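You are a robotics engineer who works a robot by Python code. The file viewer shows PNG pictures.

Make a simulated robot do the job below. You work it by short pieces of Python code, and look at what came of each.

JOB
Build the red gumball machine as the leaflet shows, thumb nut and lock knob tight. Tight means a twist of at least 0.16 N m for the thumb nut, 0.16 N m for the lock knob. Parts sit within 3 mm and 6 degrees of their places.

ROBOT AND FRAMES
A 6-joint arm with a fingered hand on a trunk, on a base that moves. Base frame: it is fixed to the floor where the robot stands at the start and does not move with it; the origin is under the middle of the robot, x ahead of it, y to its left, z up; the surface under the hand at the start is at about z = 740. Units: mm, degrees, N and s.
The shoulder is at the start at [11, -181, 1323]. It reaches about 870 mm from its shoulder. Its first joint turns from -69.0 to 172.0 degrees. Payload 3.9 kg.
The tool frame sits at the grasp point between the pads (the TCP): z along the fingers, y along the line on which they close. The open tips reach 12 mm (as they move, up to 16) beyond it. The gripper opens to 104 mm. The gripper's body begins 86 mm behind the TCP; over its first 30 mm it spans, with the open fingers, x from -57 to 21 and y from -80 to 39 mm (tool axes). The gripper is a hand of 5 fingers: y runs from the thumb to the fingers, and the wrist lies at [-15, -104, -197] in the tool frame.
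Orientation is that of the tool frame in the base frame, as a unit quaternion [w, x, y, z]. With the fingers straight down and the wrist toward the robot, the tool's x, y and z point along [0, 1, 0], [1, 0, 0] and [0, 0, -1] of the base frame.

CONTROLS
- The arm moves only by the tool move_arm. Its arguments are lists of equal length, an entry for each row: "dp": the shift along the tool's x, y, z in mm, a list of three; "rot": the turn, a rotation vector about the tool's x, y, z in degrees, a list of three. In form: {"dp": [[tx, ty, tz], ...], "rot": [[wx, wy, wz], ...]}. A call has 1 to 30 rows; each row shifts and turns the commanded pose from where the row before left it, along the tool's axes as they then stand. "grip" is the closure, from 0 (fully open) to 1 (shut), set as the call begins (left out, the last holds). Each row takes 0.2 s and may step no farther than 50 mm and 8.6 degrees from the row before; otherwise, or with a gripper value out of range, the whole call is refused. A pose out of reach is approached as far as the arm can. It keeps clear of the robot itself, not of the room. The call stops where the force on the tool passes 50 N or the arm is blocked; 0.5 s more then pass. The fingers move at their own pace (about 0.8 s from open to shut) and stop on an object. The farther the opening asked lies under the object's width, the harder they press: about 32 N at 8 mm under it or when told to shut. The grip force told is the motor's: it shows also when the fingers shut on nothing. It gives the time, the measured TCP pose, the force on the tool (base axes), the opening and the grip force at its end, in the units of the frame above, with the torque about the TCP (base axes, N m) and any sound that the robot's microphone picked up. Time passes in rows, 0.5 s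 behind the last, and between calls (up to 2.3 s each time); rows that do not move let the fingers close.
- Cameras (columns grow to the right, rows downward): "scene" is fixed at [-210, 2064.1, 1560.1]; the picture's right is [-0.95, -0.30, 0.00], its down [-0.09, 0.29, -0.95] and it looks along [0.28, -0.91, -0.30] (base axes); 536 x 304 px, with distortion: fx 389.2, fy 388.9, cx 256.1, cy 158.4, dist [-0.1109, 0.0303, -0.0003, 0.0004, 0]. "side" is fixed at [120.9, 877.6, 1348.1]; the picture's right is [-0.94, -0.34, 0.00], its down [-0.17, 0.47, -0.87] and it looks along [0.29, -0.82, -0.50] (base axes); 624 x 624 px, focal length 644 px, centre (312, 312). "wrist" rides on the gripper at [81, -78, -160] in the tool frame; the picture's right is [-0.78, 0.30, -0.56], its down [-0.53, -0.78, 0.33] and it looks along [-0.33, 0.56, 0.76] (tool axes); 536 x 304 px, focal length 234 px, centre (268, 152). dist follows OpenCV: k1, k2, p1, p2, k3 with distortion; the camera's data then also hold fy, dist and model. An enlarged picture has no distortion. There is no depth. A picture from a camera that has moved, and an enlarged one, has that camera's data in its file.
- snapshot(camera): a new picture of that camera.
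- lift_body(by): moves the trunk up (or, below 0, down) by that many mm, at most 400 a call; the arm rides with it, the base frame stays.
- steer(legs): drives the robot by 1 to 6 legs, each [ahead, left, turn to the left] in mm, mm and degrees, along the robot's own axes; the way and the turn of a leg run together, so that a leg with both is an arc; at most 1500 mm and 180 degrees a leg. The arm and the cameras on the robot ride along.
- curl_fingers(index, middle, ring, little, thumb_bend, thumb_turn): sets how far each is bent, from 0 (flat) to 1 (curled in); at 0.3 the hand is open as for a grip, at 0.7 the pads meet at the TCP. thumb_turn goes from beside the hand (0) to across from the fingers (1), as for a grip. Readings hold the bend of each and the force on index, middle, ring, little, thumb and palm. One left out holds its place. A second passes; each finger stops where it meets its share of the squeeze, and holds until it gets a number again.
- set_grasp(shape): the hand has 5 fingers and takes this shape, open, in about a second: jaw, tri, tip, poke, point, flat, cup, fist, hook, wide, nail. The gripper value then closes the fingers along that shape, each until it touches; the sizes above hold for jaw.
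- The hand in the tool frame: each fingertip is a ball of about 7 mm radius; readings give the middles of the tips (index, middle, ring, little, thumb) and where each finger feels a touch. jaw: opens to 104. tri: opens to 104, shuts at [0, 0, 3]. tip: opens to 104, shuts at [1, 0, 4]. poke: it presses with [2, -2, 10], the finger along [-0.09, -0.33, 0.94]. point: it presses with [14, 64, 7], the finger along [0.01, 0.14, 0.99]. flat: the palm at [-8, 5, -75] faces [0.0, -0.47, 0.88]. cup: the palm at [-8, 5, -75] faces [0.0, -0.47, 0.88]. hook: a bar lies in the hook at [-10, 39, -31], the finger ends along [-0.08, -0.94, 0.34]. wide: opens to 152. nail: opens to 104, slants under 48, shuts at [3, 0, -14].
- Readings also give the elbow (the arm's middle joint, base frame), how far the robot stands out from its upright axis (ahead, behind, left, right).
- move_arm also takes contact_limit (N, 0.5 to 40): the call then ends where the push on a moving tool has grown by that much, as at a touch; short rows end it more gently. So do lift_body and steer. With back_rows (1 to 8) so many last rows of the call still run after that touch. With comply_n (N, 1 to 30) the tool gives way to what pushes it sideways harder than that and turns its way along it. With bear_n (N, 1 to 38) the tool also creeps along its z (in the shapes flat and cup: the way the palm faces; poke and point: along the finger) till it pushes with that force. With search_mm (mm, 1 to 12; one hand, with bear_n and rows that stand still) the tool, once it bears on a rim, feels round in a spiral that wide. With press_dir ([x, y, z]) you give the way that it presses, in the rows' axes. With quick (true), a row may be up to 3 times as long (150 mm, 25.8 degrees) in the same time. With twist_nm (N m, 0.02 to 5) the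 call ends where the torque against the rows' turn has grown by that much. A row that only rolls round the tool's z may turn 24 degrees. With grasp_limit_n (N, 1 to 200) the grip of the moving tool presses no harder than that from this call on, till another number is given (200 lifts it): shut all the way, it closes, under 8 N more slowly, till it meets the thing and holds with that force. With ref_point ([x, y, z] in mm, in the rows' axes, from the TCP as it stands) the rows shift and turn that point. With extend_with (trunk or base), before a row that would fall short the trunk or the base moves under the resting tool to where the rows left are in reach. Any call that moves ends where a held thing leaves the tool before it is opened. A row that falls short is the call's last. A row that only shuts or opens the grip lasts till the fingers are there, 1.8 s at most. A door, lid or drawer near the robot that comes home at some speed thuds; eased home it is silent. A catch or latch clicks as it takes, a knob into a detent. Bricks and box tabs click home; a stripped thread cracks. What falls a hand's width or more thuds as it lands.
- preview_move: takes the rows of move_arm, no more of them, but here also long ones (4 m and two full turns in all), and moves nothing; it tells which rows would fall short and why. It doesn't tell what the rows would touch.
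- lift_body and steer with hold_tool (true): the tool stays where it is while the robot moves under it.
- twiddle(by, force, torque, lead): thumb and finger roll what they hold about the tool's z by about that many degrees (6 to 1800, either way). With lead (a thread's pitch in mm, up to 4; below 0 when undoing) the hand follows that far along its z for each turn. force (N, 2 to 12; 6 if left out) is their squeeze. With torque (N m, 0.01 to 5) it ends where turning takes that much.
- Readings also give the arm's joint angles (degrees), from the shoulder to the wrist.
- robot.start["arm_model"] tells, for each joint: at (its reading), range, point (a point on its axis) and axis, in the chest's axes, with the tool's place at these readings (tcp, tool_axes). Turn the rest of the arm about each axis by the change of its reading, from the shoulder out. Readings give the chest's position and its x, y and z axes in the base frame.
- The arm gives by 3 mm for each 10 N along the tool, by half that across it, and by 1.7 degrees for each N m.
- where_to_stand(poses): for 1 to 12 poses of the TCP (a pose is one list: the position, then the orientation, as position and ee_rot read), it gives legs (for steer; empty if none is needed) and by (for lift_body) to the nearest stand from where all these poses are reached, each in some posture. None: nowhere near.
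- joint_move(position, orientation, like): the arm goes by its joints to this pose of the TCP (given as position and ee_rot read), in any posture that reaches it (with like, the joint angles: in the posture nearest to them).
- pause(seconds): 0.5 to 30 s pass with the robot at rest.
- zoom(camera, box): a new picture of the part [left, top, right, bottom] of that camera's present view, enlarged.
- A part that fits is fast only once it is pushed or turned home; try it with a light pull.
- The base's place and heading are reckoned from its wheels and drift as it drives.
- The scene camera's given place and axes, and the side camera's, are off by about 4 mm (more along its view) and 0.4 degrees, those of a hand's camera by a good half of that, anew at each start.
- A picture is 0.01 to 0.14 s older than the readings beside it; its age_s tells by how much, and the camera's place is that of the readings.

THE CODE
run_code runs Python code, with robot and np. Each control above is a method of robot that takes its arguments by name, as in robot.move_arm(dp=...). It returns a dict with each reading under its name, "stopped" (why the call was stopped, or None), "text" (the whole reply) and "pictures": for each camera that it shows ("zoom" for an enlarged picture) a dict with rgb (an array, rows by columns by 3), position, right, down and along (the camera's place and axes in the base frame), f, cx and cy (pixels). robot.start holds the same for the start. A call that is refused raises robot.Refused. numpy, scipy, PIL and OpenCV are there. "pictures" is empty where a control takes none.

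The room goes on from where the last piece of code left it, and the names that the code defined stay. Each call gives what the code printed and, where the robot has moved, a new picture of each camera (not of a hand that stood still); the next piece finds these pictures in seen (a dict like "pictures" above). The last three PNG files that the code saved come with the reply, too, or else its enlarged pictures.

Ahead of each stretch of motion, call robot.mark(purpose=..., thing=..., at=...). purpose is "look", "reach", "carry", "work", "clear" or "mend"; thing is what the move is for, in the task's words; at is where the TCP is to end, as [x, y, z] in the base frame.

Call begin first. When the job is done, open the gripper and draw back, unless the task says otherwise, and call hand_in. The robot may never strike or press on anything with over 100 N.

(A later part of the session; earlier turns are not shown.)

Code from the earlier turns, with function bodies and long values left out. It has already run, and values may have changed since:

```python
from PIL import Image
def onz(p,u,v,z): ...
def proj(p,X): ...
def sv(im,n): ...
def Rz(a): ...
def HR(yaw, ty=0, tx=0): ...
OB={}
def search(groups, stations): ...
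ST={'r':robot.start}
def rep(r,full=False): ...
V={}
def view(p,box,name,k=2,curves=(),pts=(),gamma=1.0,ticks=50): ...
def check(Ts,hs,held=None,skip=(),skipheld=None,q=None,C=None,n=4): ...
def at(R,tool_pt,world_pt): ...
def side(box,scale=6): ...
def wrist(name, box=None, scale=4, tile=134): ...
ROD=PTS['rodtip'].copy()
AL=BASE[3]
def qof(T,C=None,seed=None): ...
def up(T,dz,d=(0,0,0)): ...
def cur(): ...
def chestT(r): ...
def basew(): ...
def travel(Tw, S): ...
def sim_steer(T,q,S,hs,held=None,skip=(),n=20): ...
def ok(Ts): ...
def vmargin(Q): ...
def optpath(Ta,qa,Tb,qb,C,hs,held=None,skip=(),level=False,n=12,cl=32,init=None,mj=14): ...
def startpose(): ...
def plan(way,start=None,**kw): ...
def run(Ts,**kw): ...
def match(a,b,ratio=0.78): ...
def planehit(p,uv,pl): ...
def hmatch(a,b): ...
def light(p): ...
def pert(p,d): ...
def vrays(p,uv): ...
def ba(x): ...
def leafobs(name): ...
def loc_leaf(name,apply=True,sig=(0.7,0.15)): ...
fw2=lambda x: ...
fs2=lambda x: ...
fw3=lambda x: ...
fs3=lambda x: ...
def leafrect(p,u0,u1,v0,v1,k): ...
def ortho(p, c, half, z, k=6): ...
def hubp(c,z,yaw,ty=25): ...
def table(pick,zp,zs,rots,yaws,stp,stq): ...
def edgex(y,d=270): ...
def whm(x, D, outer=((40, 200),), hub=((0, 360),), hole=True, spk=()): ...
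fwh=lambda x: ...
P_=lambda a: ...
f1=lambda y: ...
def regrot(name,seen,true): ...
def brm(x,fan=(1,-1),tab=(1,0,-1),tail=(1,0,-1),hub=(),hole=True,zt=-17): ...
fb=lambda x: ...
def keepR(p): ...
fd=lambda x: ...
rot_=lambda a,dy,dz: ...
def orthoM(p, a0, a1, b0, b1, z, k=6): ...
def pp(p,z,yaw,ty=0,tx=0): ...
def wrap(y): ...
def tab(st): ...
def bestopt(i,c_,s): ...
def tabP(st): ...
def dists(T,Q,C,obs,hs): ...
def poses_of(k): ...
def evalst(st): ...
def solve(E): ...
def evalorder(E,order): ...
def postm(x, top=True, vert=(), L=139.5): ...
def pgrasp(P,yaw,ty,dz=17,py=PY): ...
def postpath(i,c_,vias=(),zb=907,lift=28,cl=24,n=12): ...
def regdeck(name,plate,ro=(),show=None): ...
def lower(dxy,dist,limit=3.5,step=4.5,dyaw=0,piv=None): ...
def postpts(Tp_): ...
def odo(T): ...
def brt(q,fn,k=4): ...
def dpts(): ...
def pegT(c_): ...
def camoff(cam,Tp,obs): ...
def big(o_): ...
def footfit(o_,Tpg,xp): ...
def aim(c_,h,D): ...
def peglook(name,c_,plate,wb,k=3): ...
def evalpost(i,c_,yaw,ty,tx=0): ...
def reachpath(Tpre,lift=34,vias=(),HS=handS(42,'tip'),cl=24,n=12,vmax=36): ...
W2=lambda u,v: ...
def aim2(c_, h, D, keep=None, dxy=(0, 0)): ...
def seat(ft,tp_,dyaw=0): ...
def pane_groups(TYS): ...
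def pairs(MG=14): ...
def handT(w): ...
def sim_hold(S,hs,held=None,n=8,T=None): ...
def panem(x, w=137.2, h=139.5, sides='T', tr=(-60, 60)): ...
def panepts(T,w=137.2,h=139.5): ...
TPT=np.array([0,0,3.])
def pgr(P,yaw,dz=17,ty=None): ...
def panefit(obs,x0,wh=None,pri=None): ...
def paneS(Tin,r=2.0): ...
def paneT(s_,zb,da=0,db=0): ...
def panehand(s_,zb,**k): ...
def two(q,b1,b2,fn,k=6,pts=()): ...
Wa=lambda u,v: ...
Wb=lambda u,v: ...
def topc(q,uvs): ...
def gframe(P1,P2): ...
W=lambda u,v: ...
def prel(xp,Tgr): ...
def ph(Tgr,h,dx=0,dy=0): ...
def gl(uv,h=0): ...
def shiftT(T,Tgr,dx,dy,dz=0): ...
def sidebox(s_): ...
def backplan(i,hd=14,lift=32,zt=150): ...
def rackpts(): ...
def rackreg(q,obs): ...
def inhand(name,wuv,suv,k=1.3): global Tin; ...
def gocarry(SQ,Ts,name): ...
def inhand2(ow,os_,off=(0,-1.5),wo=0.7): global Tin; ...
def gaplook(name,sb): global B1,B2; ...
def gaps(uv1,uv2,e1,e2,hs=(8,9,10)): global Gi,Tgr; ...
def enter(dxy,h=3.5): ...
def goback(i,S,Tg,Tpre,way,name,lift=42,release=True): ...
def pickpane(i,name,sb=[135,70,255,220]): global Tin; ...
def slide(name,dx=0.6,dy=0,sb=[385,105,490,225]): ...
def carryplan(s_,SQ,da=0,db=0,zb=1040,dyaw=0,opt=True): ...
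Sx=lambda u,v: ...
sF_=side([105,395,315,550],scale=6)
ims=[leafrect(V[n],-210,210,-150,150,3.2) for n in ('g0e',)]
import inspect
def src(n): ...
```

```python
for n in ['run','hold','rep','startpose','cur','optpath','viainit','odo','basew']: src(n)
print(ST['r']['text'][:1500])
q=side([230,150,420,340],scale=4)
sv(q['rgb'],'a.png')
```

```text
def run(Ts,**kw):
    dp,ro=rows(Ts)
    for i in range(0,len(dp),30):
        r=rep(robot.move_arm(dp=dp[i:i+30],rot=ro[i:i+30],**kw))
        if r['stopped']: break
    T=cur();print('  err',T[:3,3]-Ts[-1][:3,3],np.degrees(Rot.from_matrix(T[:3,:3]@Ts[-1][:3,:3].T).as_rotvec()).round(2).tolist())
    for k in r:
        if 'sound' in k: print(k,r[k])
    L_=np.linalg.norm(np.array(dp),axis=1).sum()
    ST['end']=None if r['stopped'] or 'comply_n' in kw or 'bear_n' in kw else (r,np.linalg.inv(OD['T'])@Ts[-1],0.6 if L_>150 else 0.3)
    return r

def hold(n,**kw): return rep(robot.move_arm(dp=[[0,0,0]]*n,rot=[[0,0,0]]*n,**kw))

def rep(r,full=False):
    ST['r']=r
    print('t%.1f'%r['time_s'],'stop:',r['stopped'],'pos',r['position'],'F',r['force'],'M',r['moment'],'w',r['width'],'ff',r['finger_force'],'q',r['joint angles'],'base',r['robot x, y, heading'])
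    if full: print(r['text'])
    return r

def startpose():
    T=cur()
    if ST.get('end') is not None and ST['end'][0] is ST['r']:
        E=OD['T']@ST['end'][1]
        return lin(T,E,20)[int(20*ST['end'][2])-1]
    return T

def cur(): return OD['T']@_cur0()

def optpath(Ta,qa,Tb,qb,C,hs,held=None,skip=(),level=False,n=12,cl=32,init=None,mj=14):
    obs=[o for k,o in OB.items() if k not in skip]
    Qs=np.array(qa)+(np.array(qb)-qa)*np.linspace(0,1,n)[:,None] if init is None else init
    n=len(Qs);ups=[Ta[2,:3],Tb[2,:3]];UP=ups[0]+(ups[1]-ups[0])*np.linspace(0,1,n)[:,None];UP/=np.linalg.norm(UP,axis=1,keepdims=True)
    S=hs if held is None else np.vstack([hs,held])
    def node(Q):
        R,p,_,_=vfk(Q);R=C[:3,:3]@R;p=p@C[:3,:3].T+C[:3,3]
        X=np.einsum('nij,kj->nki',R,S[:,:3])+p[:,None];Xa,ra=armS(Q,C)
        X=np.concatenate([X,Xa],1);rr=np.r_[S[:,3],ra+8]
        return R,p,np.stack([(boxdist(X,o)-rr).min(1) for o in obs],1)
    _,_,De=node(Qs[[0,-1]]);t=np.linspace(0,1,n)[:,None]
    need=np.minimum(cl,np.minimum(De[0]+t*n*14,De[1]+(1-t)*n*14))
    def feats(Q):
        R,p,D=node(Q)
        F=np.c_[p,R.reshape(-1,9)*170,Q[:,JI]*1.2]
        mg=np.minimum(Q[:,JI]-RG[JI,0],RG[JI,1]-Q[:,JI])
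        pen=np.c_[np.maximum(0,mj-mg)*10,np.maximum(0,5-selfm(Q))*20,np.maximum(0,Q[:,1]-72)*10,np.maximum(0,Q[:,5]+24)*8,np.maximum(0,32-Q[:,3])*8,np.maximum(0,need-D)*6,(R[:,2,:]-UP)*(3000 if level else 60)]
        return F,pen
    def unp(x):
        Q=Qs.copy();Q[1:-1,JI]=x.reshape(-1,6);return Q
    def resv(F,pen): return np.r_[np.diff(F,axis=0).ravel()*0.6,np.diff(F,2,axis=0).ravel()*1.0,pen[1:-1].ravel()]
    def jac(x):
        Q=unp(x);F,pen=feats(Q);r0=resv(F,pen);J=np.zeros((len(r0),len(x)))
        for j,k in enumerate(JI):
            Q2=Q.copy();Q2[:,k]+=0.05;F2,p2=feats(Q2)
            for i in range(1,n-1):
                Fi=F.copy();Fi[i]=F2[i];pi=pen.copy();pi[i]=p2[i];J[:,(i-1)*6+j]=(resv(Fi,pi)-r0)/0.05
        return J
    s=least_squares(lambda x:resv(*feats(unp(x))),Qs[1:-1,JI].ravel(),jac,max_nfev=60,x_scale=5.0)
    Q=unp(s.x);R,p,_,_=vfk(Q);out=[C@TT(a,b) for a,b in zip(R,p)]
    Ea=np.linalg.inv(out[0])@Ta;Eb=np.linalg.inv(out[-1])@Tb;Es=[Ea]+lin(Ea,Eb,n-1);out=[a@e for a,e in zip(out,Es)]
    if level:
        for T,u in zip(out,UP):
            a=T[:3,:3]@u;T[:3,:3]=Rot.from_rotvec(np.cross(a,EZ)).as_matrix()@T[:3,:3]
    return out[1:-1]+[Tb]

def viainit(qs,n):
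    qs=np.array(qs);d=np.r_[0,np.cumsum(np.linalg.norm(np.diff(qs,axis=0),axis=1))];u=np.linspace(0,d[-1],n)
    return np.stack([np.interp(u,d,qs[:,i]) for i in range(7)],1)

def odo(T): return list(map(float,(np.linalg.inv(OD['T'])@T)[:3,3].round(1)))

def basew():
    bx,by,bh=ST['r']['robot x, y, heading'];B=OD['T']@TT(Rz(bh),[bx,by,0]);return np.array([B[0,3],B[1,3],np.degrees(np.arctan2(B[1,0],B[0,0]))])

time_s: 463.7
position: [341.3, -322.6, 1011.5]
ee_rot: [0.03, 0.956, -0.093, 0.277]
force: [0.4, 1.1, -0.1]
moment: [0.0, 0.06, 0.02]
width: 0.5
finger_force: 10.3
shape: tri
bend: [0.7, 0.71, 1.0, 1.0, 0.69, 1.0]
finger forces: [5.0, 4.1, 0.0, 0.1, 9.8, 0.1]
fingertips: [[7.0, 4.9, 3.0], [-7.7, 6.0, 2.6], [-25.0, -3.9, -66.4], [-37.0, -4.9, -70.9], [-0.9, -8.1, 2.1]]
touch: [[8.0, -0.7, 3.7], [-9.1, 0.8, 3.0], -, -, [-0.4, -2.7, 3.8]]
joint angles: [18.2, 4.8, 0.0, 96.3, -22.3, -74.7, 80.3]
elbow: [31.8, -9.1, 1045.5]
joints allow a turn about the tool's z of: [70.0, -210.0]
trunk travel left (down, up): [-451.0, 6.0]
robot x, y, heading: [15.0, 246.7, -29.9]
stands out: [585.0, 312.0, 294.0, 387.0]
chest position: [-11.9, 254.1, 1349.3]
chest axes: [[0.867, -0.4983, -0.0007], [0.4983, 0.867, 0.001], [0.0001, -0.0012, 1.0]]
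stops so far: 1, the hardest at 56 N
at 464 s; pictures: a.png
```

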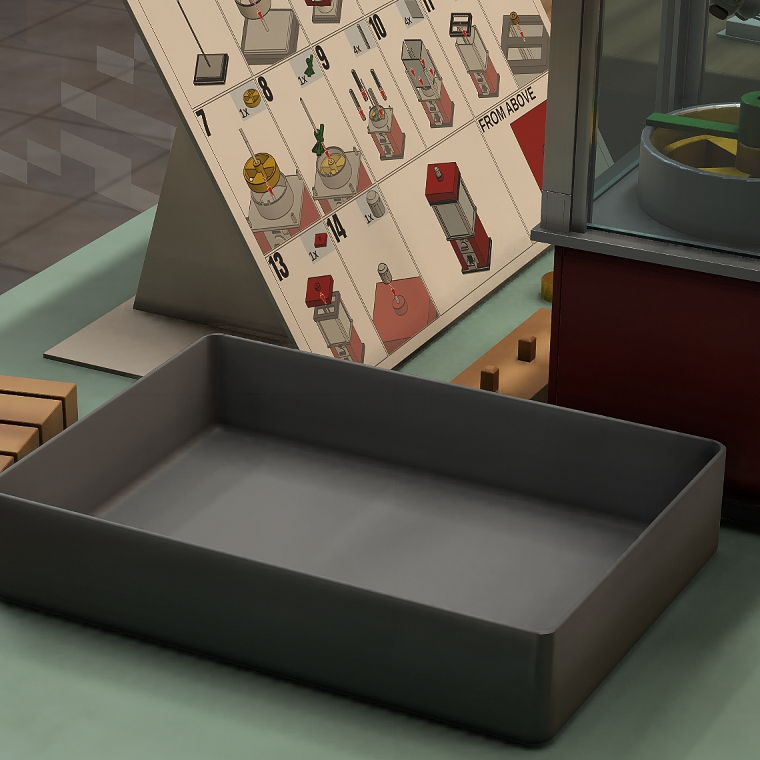

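```python
q0=side([0,0,624,624],scale=2)
sv(q0['rgb'],'a.png')
q=side([340,60,500,240],scale=6)
sv(q['rgb'],'b.png')
sv(V['frs']['rgb'],'c.png')
print(V['frs']['rgb'].shape)
```

```text
(930, 1260, 3)
at 464 s; pictures: a.png, b.png, c.png
```

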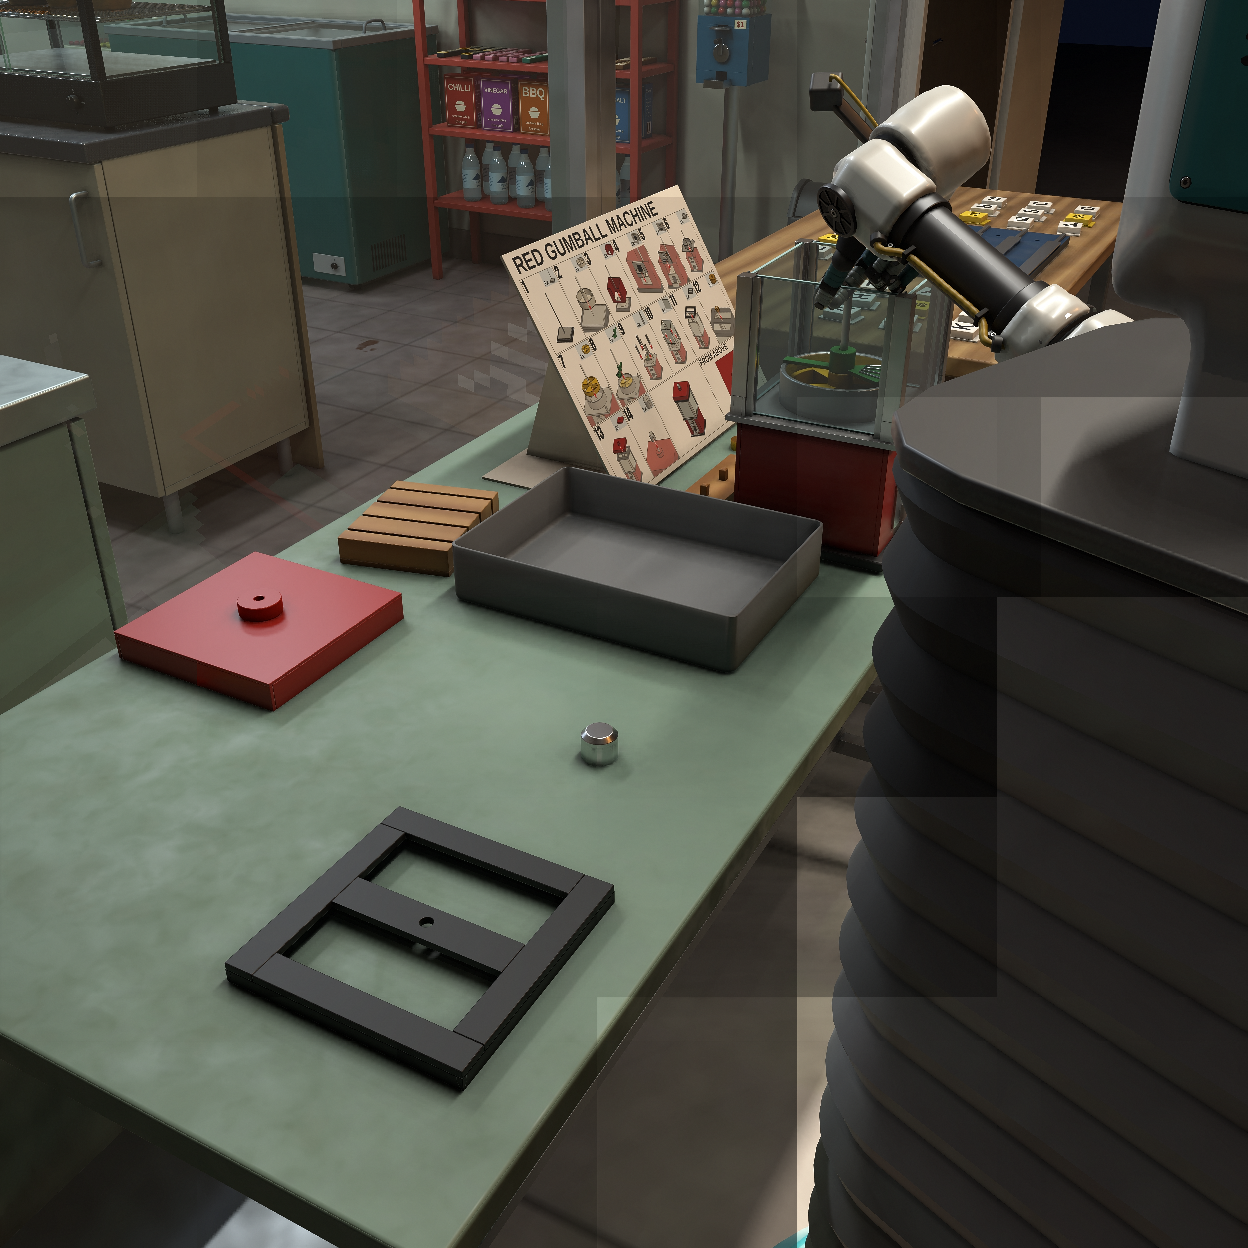

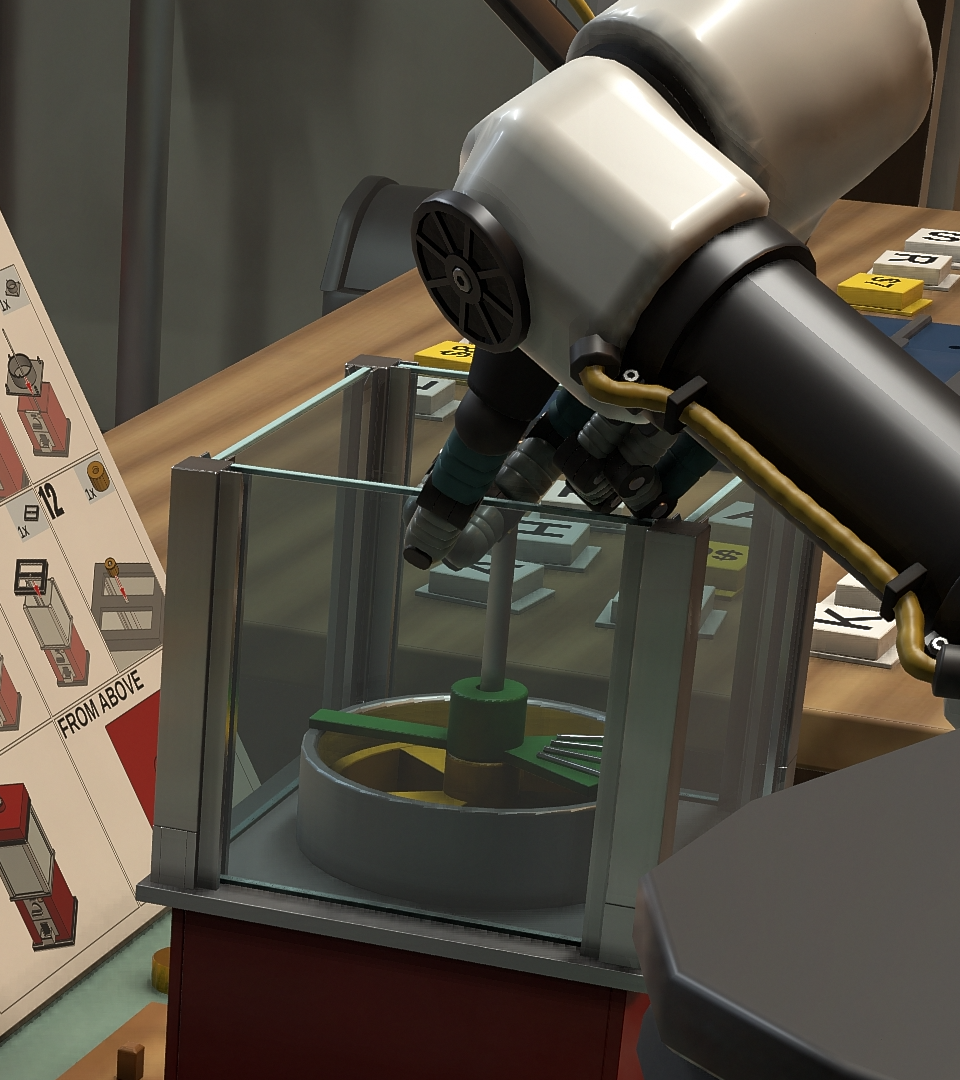

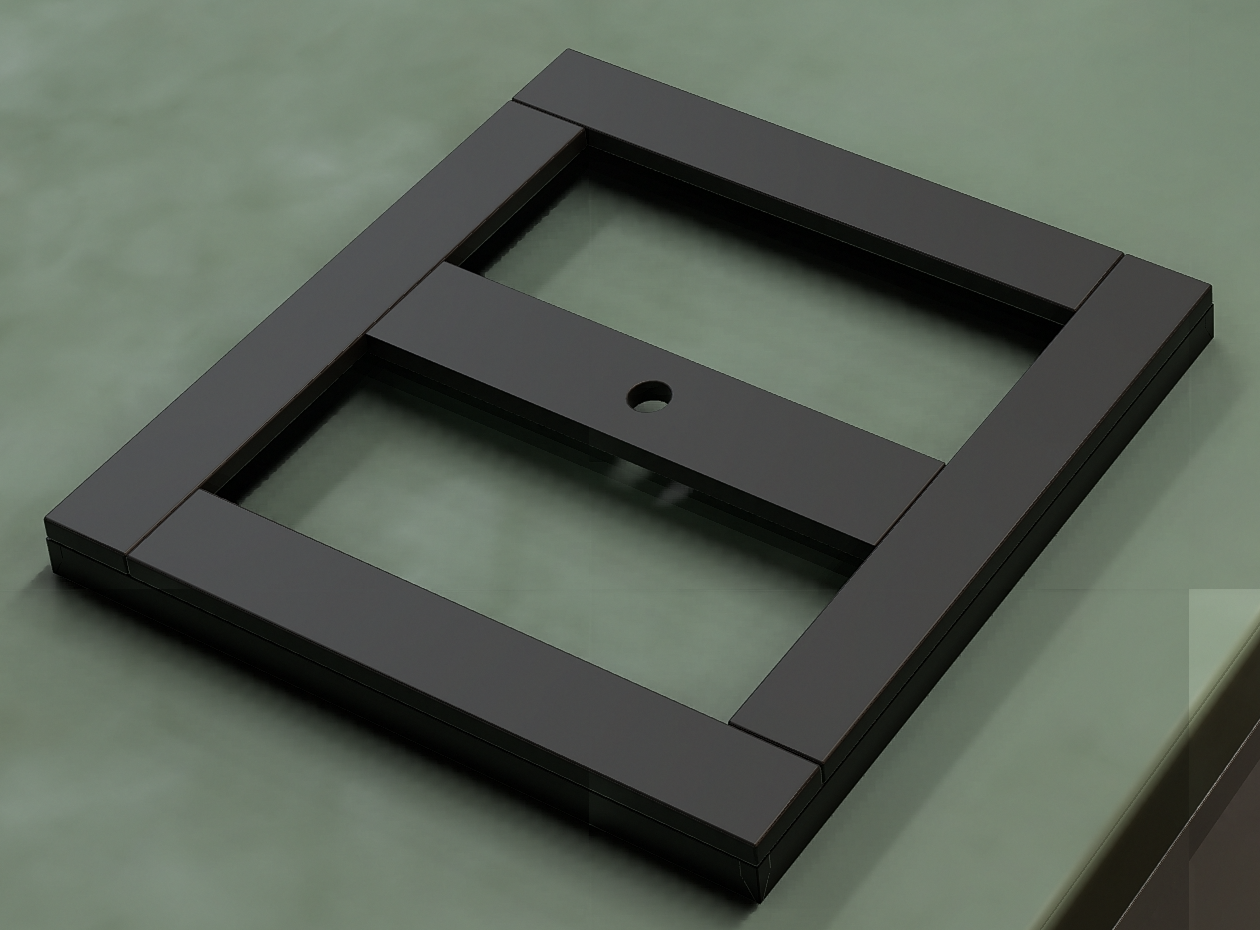

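```python
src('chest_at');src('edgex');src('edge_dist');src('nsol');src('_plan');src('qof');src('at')
FH=np.array([449.2,323.2,757.5]);FYAW=-8.6
def hp(P,yaw,ty=0,tx=0,dz=0): return at(HR(yaw,ty,tx),TPT,np.array(P)+[0,0,dz])
st=[(edgex(y,d),y,h) for y in range(-500,701,50) for d in (272,330,400) for h in range(-90,91,10)]
G={'pick':[[hp(FH,FYAW+s,ty,0,dz) for dz in (-4,60)] for s in (90,-90) for ty in (0,12)],
   'place':[[hp([ROD[0],ROD[1],1026],AL+0.8+s,ty,0,dz) for dz in (-4,40,90)] for s in (0,180) for ty in (0,12)]}
M=search(G,st)
sta=np.array(st)
for g in G:
    for j in range(4):
        m=M[g][:,j];i=np.argsort(-m)[:3];print(g,j,(m>8).sum(),[(sta[k].round().tolist(),round(m[k])) for k in i])
b=basew()
for g in G:
    for j in range(4):
        m=M[g][:,j];ok_=np.where(m>10)[0]
        c=np.hypot(*(sta[ok_,:2]-b[:2]).T)+4*np.abs(sta[ok_,2]-b[2]);i=ok_[np.argsort(c)[:5]]
        print('near',g,j,[(sta[k].round().tolist(),round(m[k])) for k in i])
```

```text
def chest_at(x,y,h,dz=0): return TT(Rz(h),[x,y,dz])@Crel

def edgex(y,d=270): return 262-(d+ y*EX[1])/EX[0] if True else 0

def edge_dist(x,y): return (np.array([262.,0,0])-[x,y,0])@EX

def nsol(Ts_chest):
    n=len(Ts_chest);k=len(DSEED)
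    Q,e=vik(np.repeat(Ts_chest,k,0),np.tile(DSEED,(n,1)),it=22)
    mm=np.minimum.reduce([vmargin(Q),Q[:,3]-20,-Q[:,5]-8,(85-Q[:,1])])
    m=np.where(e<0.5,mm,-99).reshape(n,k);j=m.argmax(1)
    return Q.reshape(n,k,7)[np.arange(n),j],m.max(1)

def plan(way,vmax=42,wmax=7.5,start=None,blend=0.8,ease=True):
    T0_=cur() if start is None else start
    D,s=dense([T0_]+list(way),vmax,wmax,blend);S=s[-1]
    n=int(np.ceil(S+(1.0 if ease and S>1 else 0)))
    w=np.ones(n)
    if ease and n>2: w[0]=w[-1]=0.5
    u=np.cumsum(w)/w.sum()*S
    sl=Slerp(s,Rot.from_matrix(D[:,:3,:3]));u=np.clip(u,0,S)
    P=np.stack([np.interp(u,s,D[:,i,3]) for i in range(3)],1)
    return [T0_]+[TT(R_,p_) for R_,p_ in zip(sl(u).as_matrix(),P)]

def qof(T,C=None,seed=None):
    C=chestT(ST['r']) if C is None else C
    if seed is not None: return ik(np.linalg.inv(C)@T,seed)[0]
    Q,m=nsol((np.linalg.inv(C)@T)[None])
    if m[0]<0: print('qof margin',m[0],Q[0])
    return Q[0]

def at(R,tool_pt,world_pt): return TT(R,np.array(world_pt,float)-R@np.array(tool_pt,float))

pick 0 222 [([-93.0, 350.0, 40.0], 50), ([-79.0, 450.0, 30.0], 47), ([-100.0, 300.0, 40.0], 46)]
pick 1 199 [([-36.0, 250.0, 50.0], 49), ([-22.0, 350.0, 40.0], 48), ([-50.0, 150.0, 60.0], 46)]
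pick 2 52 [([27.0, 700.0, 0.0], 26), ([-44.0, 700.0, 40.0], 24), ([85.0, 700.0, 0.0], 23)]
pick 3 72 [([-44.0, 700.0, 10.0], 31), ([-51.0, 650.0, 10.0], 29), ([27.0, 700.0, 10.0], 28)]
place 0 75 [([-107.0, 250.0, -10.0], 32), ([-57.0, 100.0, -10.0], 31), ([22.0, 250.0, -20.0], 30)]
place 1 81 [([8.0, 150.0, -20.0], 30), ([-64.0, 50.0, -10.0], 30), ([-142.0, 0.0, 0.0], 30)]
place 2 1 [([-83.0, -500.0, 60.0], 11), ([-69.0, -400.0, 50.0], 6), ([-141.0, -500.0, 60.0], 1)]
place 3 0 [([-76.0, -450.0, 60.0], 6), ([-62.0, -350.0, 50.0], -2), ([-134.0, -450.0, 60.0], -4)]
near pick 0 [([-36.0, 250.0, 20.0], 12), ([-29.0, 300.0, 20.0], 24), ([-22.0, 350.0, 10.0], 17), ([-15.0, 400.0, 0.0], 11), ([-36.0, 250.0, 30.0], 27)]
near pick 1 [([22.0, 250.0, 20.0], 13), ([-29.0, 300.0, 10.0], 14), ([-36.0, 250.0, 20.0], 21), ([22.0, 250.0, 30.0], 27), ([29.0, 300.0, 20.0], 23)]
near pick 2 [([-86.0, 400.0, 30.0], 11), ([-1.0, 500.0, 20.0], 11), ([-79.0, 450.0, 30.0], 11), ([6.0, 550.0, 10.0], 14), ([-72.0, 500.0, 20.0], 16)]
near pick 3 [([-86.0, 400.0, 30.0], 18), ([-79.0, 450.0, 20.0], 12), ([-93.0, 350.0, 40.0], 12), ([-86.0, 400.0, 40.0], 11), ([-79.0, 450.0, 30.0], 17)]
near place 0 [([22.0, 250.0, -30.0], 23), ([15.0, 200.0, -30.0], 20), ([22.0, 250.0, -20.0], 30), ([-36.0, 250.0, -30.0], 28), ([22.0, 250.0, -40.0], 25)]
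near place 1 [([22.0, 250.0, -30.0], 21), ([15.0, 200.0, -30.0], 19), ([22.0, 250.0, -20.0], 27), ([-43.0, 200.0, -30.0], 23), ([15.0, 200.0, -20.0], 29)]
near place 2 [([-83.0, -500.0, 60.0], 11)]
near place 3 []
at 464 s; pictures: none, as the robot has not moved
```

```python
for xy in [(13,245),(-15,248)]:
  st=[(xy[0],xy[1],h) for h in range(-50,71,10)]
  print(xy,[s[2] for s in st])
  for ty,tx in [(0,0),(6,0),(12,0),(6,8),(6,-8)]:
    G={'pick':[[hp(FH,FYAW+90,ty,tx,dz) for dz in (-4,60)]],'place':[[hp([ROD[0],ROD[1],1026],AL+0.8,ty,tx,dz) for dz in (-4,40,90)]]}
    M=search(G,st);print(ty,tx,'pick',M['pick'][:,0].round().tolist(),'place',M['place'][:,0].round().tolist())
NUT=np.array([483.4,-575.5,750.]);LID=np.array([773.8,22.1,778]);KNOB=np.array([416,92,757.])
st=[(edgex(y,d),y,h) for y in range(-600,401,50) for d in (272,330) for h in range(-90,91,10)]
yaws=list(range(-180,180,20))
G={'nut':[[hp(NUT,yw,0,0,dz) for dz in (0,50)] for yw in yaws],'rod':[[hp([ROD[0],ROD[1],1030],yw,0,0,dz) for dz in (0,70)] for yw in yaws]}
M=search(G,st);sta=np.array(st)
for g in G:
    best=M[g].max(1);ok_=np.where(best>10)[0]
    c=np.hypot(*(sta[ok_,:2]-b[:2]).T)+3*np.abs(sta[ok_,2]+25);i=ok_[np.argsort(c)[:12]]
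    for k in i: print(g,sta[k].round().tolist(),[yaws[j] for j in np.where(M[g][k]>8)[0]],round(best[k]))
both=np.minimum(M['nut'].max(1),M['rod'].max(1))
for k in np.argsort(-both)[:12]: print('both',sta[k].round().tolist(),round(both[k]),[yaws[j] for j in np.where(M['nut'][k]>8)[0]],[yaws[j] for j in np.where(M['rod'][k]>8)[0]])
```

```text
(13, 245) [-50, -40, -30, -20, -10, 0, 10, 20, 30, 40, 50, 60, 70]
0 0 pick [-99.0, -99.0, -99.0, -99.0, -47.0, -34.0, -16.0, -1.0, 11.0, 22.0, 35.0, 31.0, 14.0] place [-99.0, 26.0, 23.0, 29.0, -99.0, -99.0, -99.0, -99.0, -99.0, -99.0, -99.0, -99.0, -99.0]
6 0 pick [-99.0, -99.0, -99.0, -99.0, -99.0, -28.0, -12.0, 8.0, 20.0, 31.0, 37.0, 32.0, 10.0] place [-99.0, 21.0, 22.0, 28.0, -99.0, -99.0, -99.0, -99.0, -99.0, -99.0, -99.0, -99.0, -99.0]
12 0 pick [-99.0, -99.0, -99.0, -99.0, -99.0, -21.0, -6.0, 12.0, 28.0, 37.0, 40.0, 33.0, 7.0] place [-99.0, -99.0, 22.0, 26.0, 4.0, -99.0, -99.0, -99.0, -99.0, -99.0, -99.0, -99.0, -99.0]
6 8 pick [-99.0, -99.0, -99.0, -99.0, -99.0, -21.0, -4.0, 15.0, 25.0, 35.0, 37.0, 20.0, -2.0] place [-99.0, 29.0, 30.0, 30.0, -99.0, -99.0, -99.0, -99.0, -99.0, -99.0, -99.0, -99.0, -42.0]
6 -8 pick [-99.0, -99.0, -99.0, -99.0, -99.0, -33.0, -19.0, -0.0, 17.0, 27.0, 38.0, 33.0, 21.0] place [-99.0, -99.0, 18.0, 18.0, 16.0, -99.0, -99.0, -99.0, -99.0, -99.0, -99.0, -99.0, -99.0]
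(-15, 248) [-50, -40, -30, -20, -10, 0, 10, 20, 30, 40, 50, 60, 70]
0 0 pick [-99.0, -99.0, -99.0, -99.0, -99.0, -26.0, -11.0, 9.0, 23.0, 33.0, 39.0, 31.0, 10.0] place [-99.0, 18.0, 26.0, 27.0, 14.0, -99.0, -99.0, -99.0, -99.0, -99.0, -99.0, -99.0, -99.0]
6 0 pick [-99.0, -99.0, -99.0, -99.0, -99.0, -20.0, -5.0, 13.0, 28.0, 38.0, 41.0, 31.0, 7.0] place [-99.0, -99.0, 25.0, 26.0, 16.0, -99.0, -99.0, -99.0, -99.0, -99.0, -99.0, -99.0, -99.0]
12 0 pick [-99.0, -99.0, -99.0, -99.0, -99.0, -99.0, 1.0, 17.0, 29.0, 39.0, 45.0, 33.0, 5.0] place [-99.0, -99.0, 19.0, 25.0, 18.0, -99.0, -99.0, -99.0, -99.0, -99.0, -99.0, -99.0, -99.0]
6 8 pick [-99.0, -99.0, -99.0, -99.0, -99.0, -13.0, 2.0, 21.0, 31.0, 41.0, 39.0, 19.0, -5.0] place [-99.0, 19.0, 31.0, 37.0, -2.0, -99.0, -99.0, -99.0, -99.0, -99.0, -99.0, -99.0, -41.0]
6 -8 pick [-99.0, -99.0, -99.0, -99.0, -99.0, -99.0, -11.0, 5.0, 24.0, 34.0, 43.0, 37.0, 20.0] place [-99.0, -99.0, 16.0, 19.0, 26.0, -99.0, -99.0, -99.0, -99.0, -99.0, -99.0, -99.0, -99.0]
nut [-13.0, 0.0, 20.0] [-60, -40, -20] 16
nut [-20.0, -50.0, 10.0] [-60, -40, -20] 20
nut [-13.0, 0.0, 30.0] [-80, -60, -40] 21
nut [-27.0, -100.0, 0.0] [-40, -20] 17
nut [-20.0, -50.0, 20.0] [-80, -60, -40, -20, 0] 25
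nut [-13.0, 0.0, 40.0] [-80, -60] 20
nut [-27.0, -100.0, 10.0] [-60, -40, -20, 0] 28
nut [-20.0, -50.0, 30.0] [-100, -80, -60, -40] 32
nut [-34.0, -150.0, 0.0] [-60, -40, -20, 0] 25
nut [-78.0, -50.0, 30.0] [-40, -20] 12
nut [-27.0, -100.0, 20.0] [-80, -60, -40, -20, 0, 20] 33
nut [-20.0, -50.0, 40.0] [-100, -80, -60, -40] 25
rod [22.0, 250.0, -20.0] [-100, -80, -60, -40, -20, 0, 20, 40] 33
rod [22.0, 250.0, -30.0] [-120, -100, -80, -60, -40, -20, 0, 20] 27
rod [22.0, 250.0, -40.0] [-100, -80, -60, -40, -20, 0] 31
rod [22.0, 250.0, -10.0] [-80, -60, 20, 40] 16
rod [15.0, 200.0, -30.0] [-100, -80, -60, -40, -20, 0, 20] 22
rod [15.0, 200.0, -20.0] [-80, -60, -40, -20, 0, 20, 40] 31
rod [-36.0, 250.0, -20.0] [-120, -100, -80, -60, -40, -20, 0, 20] 31
rod [-36.0, 250.0, -30.0] [-100, -80, -60, -40, -20, 0] 33
rod [29.0, 300.0, -20.0] [-120, -100, -80, -60, -40, -20, 0] 35
rod [29.0, 300.0, -30.0] [-100, -80, -60, -40, -20, 0] 33
rod [-29.0, 300.0, -20.0] [-100, -80, -60, -40, -20, 0] 35
rod [-29.0, 300.0, -30.0] [-80, -60, -40, -20] 27
both [-155.0, -600.0, 60.0] 25 [-60, -40, -20, 0, 20, 40, 60, 80] [60, 80, 100, 120, 140]
both [-141.0, -500.0, 50.0] 24 [-80, -60, -40, -20, 0, 20, 40, 60, 80] [100, 120]
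both [-106.0, -250.0, 20.0] 23 [-60, -40, -20, 0, 20] [100]
both [-148.0, -550.0, 60.0] 20 [-80, -60, -40, -20, 0, 20, 40, 60, 80, 100] [140]
both [-127.0, -400.0, 40.0] 20 [-80, -60, -40, -20, 0, 20, 40, 60, 80] [120]
both [-148.0, -550.0, 50.0] 20 [-60, -40, -20, 0, 20, 40, 60, 80] [60, 80, 100, 120]
both [-97.0, -600.0, 60.0] 18 [-80, -60, -40, -20, 0, 20, 40, 60, 80, 100, 120] [100, 120, 140]
both [-99.0, -200.0, 10.0] 18 [-40, -20, 0] [40, 60, 80]
both [-120.0, -350.0, 30.0] 18 [-80, -60, -40, -20, 0, 20, 40, 60] [80, 100, 120]
both [-134.0, -450.0, 40.0] 17 [-80, -60, -40, -20, 0, 20, 40, 60, 80] [80, 100, 120]
both [-113.0, -300.0, 30.0] 17 [-80, -60, -40, -20, 0, 20, 40] [120]
both [-41.0, -200.0, 10.0] 17 [-80, -60, -40, -20, 0, 20, 40] [80, 100]
at 464 s; pictures: none, as the robot has not moved
```

```python
sidebox('L')
Tc=cur()
S1=(13,245,33)
TpreF=hp(FH,FYAW+90,6,2,110)
Ttr=travel(TpreF,S1)
Ta=up(Tc,48);C=chestT(ST['r']);qa=qof(Ta,seed=np.array(ST['r']['joint angles']));qb=qof(Ttr)
print(qa,qb,Ttr[:3,3])
way=optpath(Ta,qa,Ttr,qb,C,handT(50),n=12,cl=30,mj=12)
Ts=plan([Ta]+way,vmax=38,wmax=7.8);Q=check(Ts,handT(22),n=6);print(vmargin(Q).round());print([T[:3,3].round().tolist() for T in Ts])
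sim_steer(Ttr,qb,S1,handT(50))
robot.mark(purpose='clear',thing='glass pane',at=odo(Ta))
r=run([startpose(),up(Tc,2),up(Tc,5)],grip=0.8)
print(r['fingertips'],r['finger forces'])
q=side([340,60,500,240],scale=6);sv(q['rgb'],'b.png')
```

```text
[ 22.26   5.22   0.   100.85 -21.12 -82.62  76.92] [  1.75   8.54   0.   107.22  39.83 -83.62 -40.32] [ 283.43 -106.63  870.48]
rows 18 ikerr 0.0 margin 25 maxstep 8 min|q6| 75 qend [  2.   9. 107.  40. -84. -40.] [(-7.1, 'h:pFL', 0), (-5.2, 'h:gL', 0), (-2.1, 'h:gF', 0), (31.4, 'h:rod', 0), (53.1, 'h:pBL', 0), (66.6, 'h:gB', 0)]
[28. 28. 28. 28. 28. 28. 26. 25. 25. 25. 25. 26. 27. 28. 29. 29. 28. 26. 25.]
[[343.0, -322.0, 1011.0], [343.0, -321.0, 1029.0], [340.0, -307.0, 1058.0], [337.0, -287.0, 1061.0], [334.0, -268.0, 1057.0], [331.0, -250.0, 1049.0], [327.0, -234.0, 1038.0], [324.0, -220.0, 1025.0], [320.0, -207.0, 1011.0], [317.0, -195.0, 996.0], [313.0, -183.0, 981.0], [310.0, -172.0, 966.0], [307.0, -161.0, 951.0], [303.0, -151.0, 936.0], [299.0, -140.0, 921.0], [295.0, -130.0, 906.0], [290.0, -121.0, 892.0], [286.0, -111.0, 878.0], [283.0, -107.0, 870.0]]
steer [ 0.3  0.5 62.5] clear (59.7, 'h:tray', 0.11) edge 281
t464.5 stop: None pos [341.9, -321.2, 1016.3] F [0.0, -0.7, -0.4] M [0.0, 0.02, 0.03] w 16.8 ff 0.0 q [18.6, 4.8, 0.0, 96.9, -22.3, -75.6, 80.0] base [15.0, 246.7, -29.9]
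  err [ 0.42  1.04 -0.38] [-0.02, -0.06, -0.04]
[[8.4, 16.1, 3.7], [-9.0, 15.2, 4.3], [-25.5, -5.7, -63.3], [-37.3, -5.8, -69.2], [-0.3, -17.6, 2.9]] [0.1, 0.0, 0.0, 0.0, 0.0, 0.0]
at 465 s; pictures: scene, wrist, side, b.png
```

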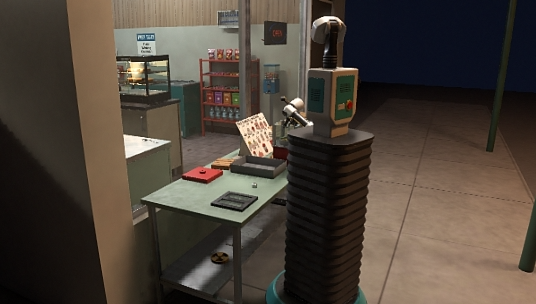

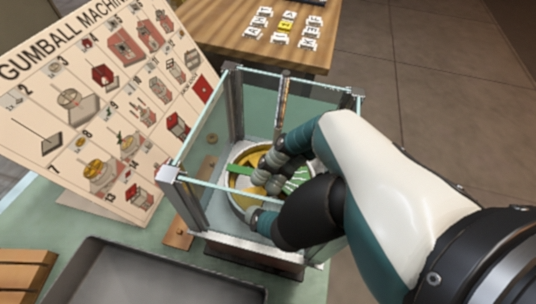

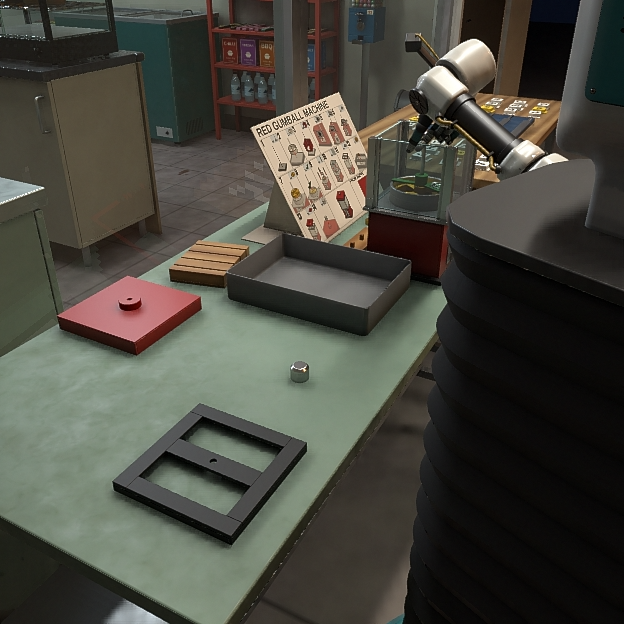

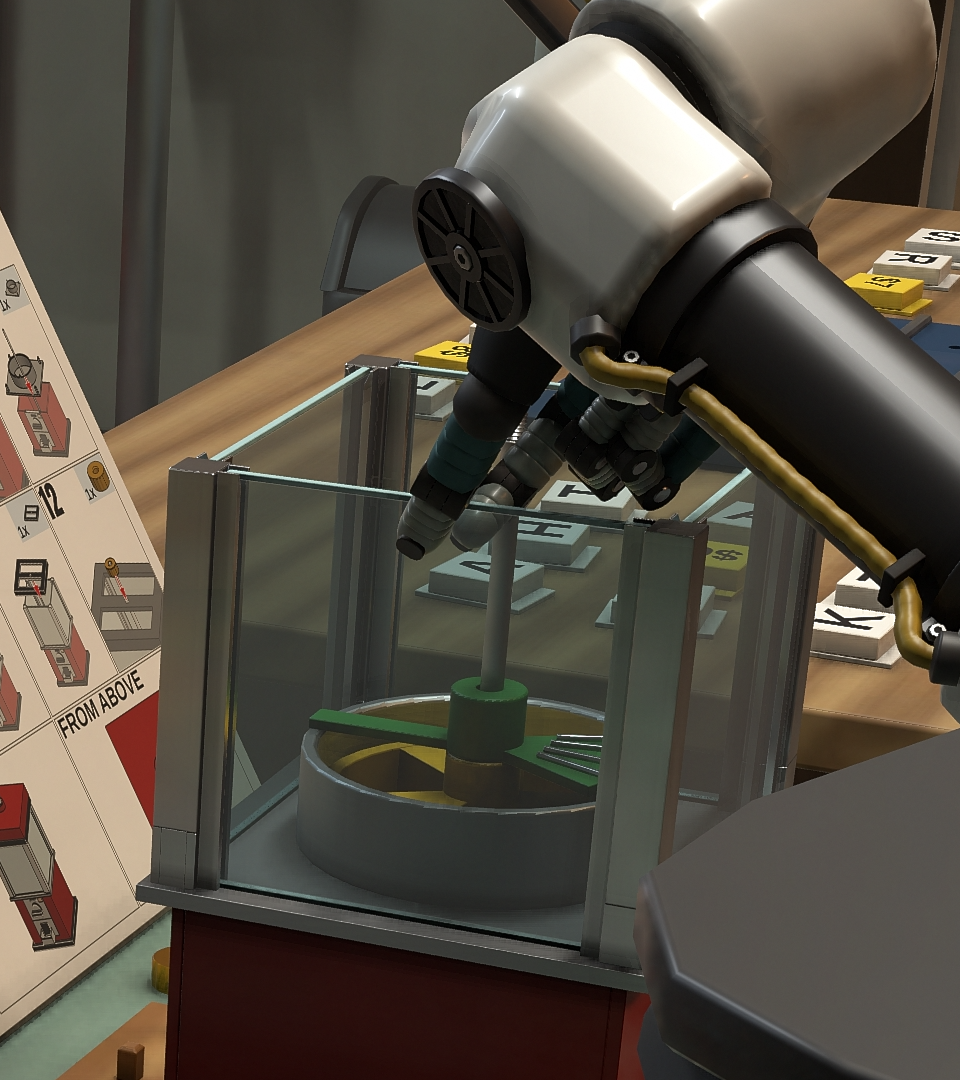

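```python
q=wrist('p4r')
view(q,[560,200,1560,1100],'a.png',k=1.3)
loc_leaf('p4r',apply=False)
print(proj(q,NUT))
```

```text
leaf n 3180 x [-1.35, 0.35, -0.12, 0.08, 0.19, 0.09] med 0.21
[853.18 553.55]
at 465 s; pictures: a.png
```

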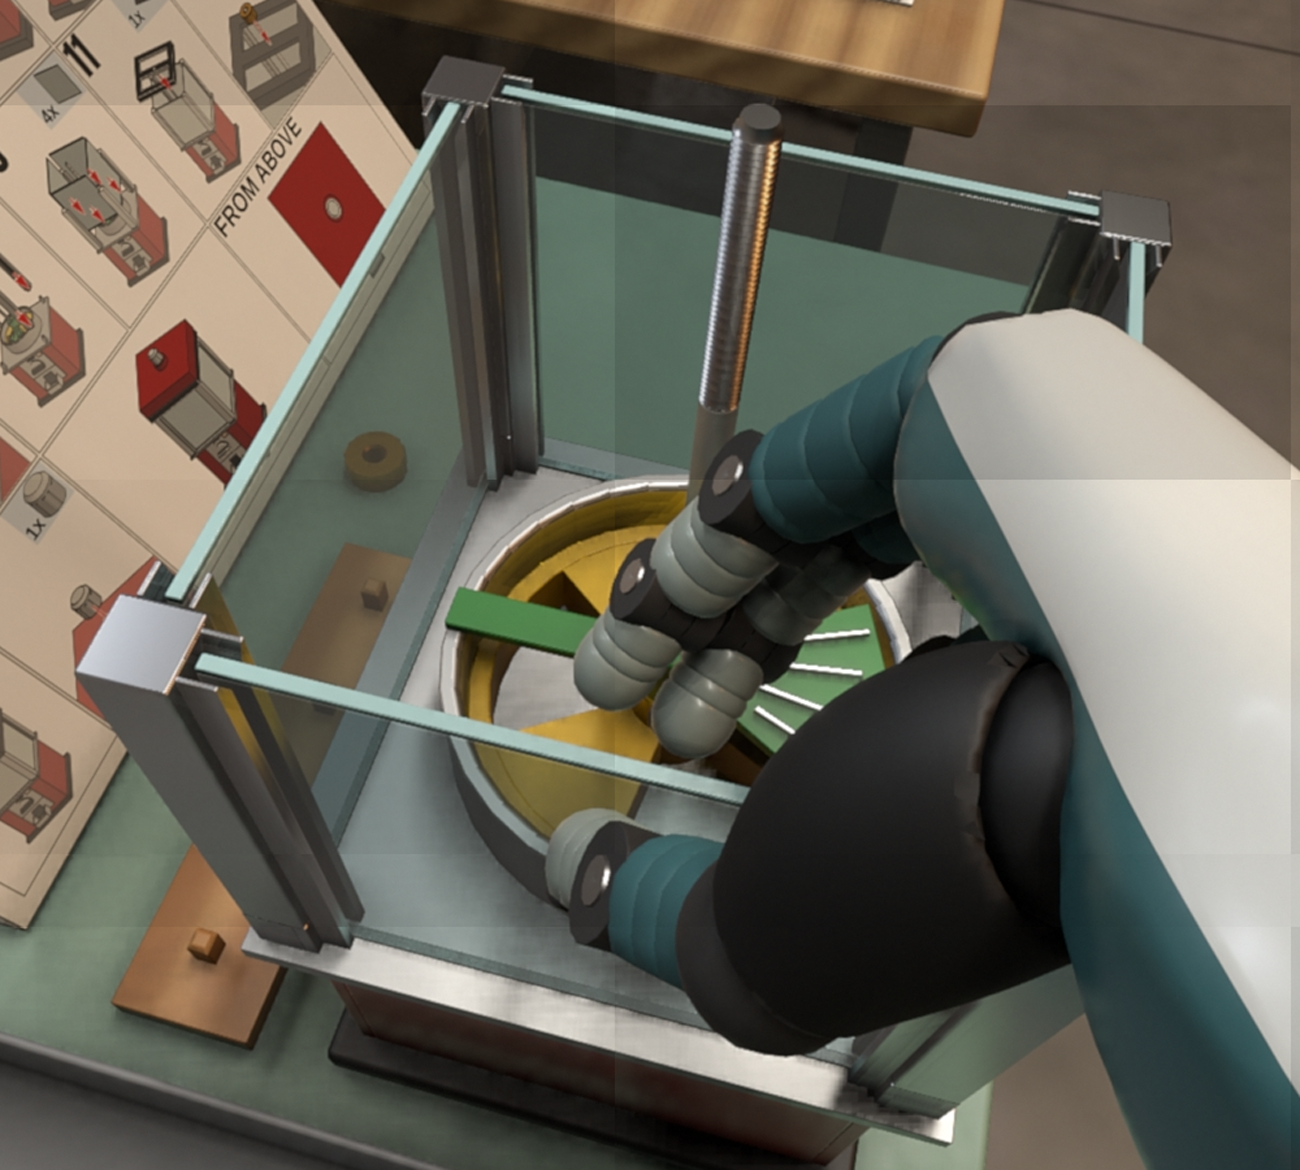

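```python
Ts=plan([Ta]+way,vmax=38,wmax=7.8);Q=check(Ts[1:],handT(50),n=6)
if ok(Ts):
    robot.mark(purpose='reach',thing='top frame',at=odo(hp(FH,FYAW+90,6,2,-4)))
    r=run(Ts,grip=0.5)
    if not r['stopped']:
        lg=sim_steer(cur(),r['joint angles'],S1,handT(50))
        r=rep(robot.steer(legs=[lg]));print(basew(),cur()[:3,3])
        q=wrist('fr1');sv(q['rgb'],'a.png')
```

```text
rows 17 ikerr 0.0 margin 25 maxstep 8 min|q6| 76 qend [  2.   9. 107.  40. -83. -40.] [(5.9, 'h:pFL', 0), (8.7, 'h:gL', 0), (11.0, 'h:gF', 0), (22.9, 'h:rod', 0), (58.4, 'h:pBL', 0), (63.4, 'h:tray', 17)]
t468.5 stop: None pos [281.7, -107.6, 869.3] F [0.1, 0.8, 0.0] M [-0.01, 0.03, 0.04] w 51.9 ff 0.1 q [1.9, 8.5, 0.0, 106.7, 39.6, -83.6, -40.7] base [15.0, 246.7, -29.9]
  err [-1.91 -1.47 -1.17] [-0.23, 0.28, 0.07]
steer [ 0.3  0.5 62.5] clear (58.3, 'h:tray', 0.11) edge 281
t471.6 stop: None pos [447.6, 330.3, 869.8] F [0.7, 0.5, 0.0] M [0.0, 0.0, -0.01] w 51.9 ff 0.1 q [1.8, 8.5, 0.0, 106.8, 39.5, -83.6, -40.5] base [16.1, 242.7, 33.6]
[ 13.83 240.56  33.99] [444.16 330.36 869.72]
at 472 s; pictures: scene, wrist, side
```

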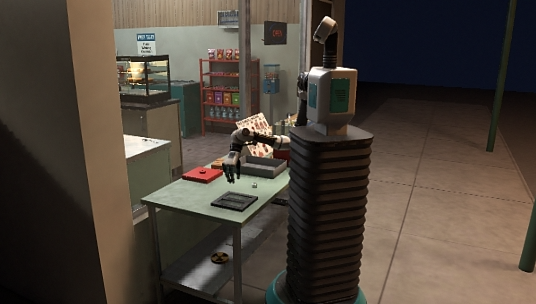

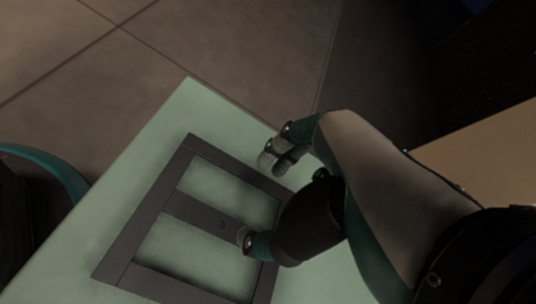

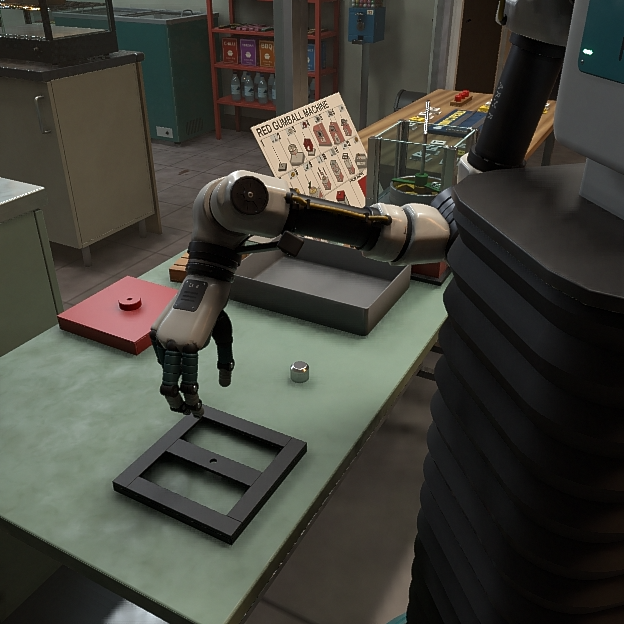

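```python
q=V['fr1']
def fpt(a,b_,z=0,c=None,yaw=None):
    c=FH if c is None else c;yaw=FYAW if yaw is None else yaw
    return c+Rz(yaw)@np.array([a,b_,z])
FP=[(0,0),(90.25,90.25),(90.25,-90.25),(-90.25,90.25),(-90.25,-90.25)]+[(a*67.3,b_*y) for a in (1,-1) for b_ in (1,-1) for y in (13.8,67.3)]
view(q,[340,480,1240,1216],'a.png',k=1.5,gamma=0.6,pts=[fpt(*p) for p in FP])
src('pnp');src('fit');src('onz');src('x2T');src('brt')
```

```text
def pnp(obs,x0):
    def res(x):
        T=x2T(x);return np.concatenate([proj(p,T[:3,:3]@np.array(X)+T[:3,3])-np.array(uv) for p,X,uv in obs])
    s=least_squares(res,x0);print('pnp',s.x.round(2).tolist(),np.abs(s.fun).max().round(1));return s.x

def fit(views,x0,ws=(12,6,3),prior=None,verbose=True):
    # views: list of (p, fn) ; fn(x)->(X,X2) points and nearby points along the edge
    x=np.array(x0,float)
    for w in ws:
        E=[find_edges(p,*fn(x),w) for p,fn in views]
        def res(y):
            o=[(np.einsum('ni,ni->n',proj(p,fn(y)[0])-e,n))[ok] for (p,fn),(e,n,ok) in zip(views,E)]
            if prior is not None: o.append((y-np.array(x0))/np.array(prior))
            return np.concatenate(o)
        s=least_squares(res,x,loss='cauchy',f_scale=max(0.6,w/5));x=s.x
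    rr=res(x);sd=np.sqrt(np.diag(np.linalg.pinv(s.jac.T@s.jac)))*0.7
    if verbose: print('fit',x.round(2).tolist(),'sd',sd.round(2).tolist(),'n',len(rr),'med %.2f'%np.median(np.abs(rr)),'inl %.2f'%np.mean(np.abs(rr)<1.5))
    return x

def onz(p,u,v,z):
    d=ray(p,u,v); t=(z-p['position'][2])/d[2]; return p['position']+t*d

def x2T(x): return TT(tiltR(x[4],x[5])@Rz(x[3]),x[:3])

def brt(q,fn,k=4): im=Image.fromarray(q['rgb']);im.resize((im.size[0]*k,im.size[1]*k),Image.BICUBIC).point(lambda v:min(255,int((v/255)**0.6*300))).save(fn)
at 472 s; pictures: a.png
```

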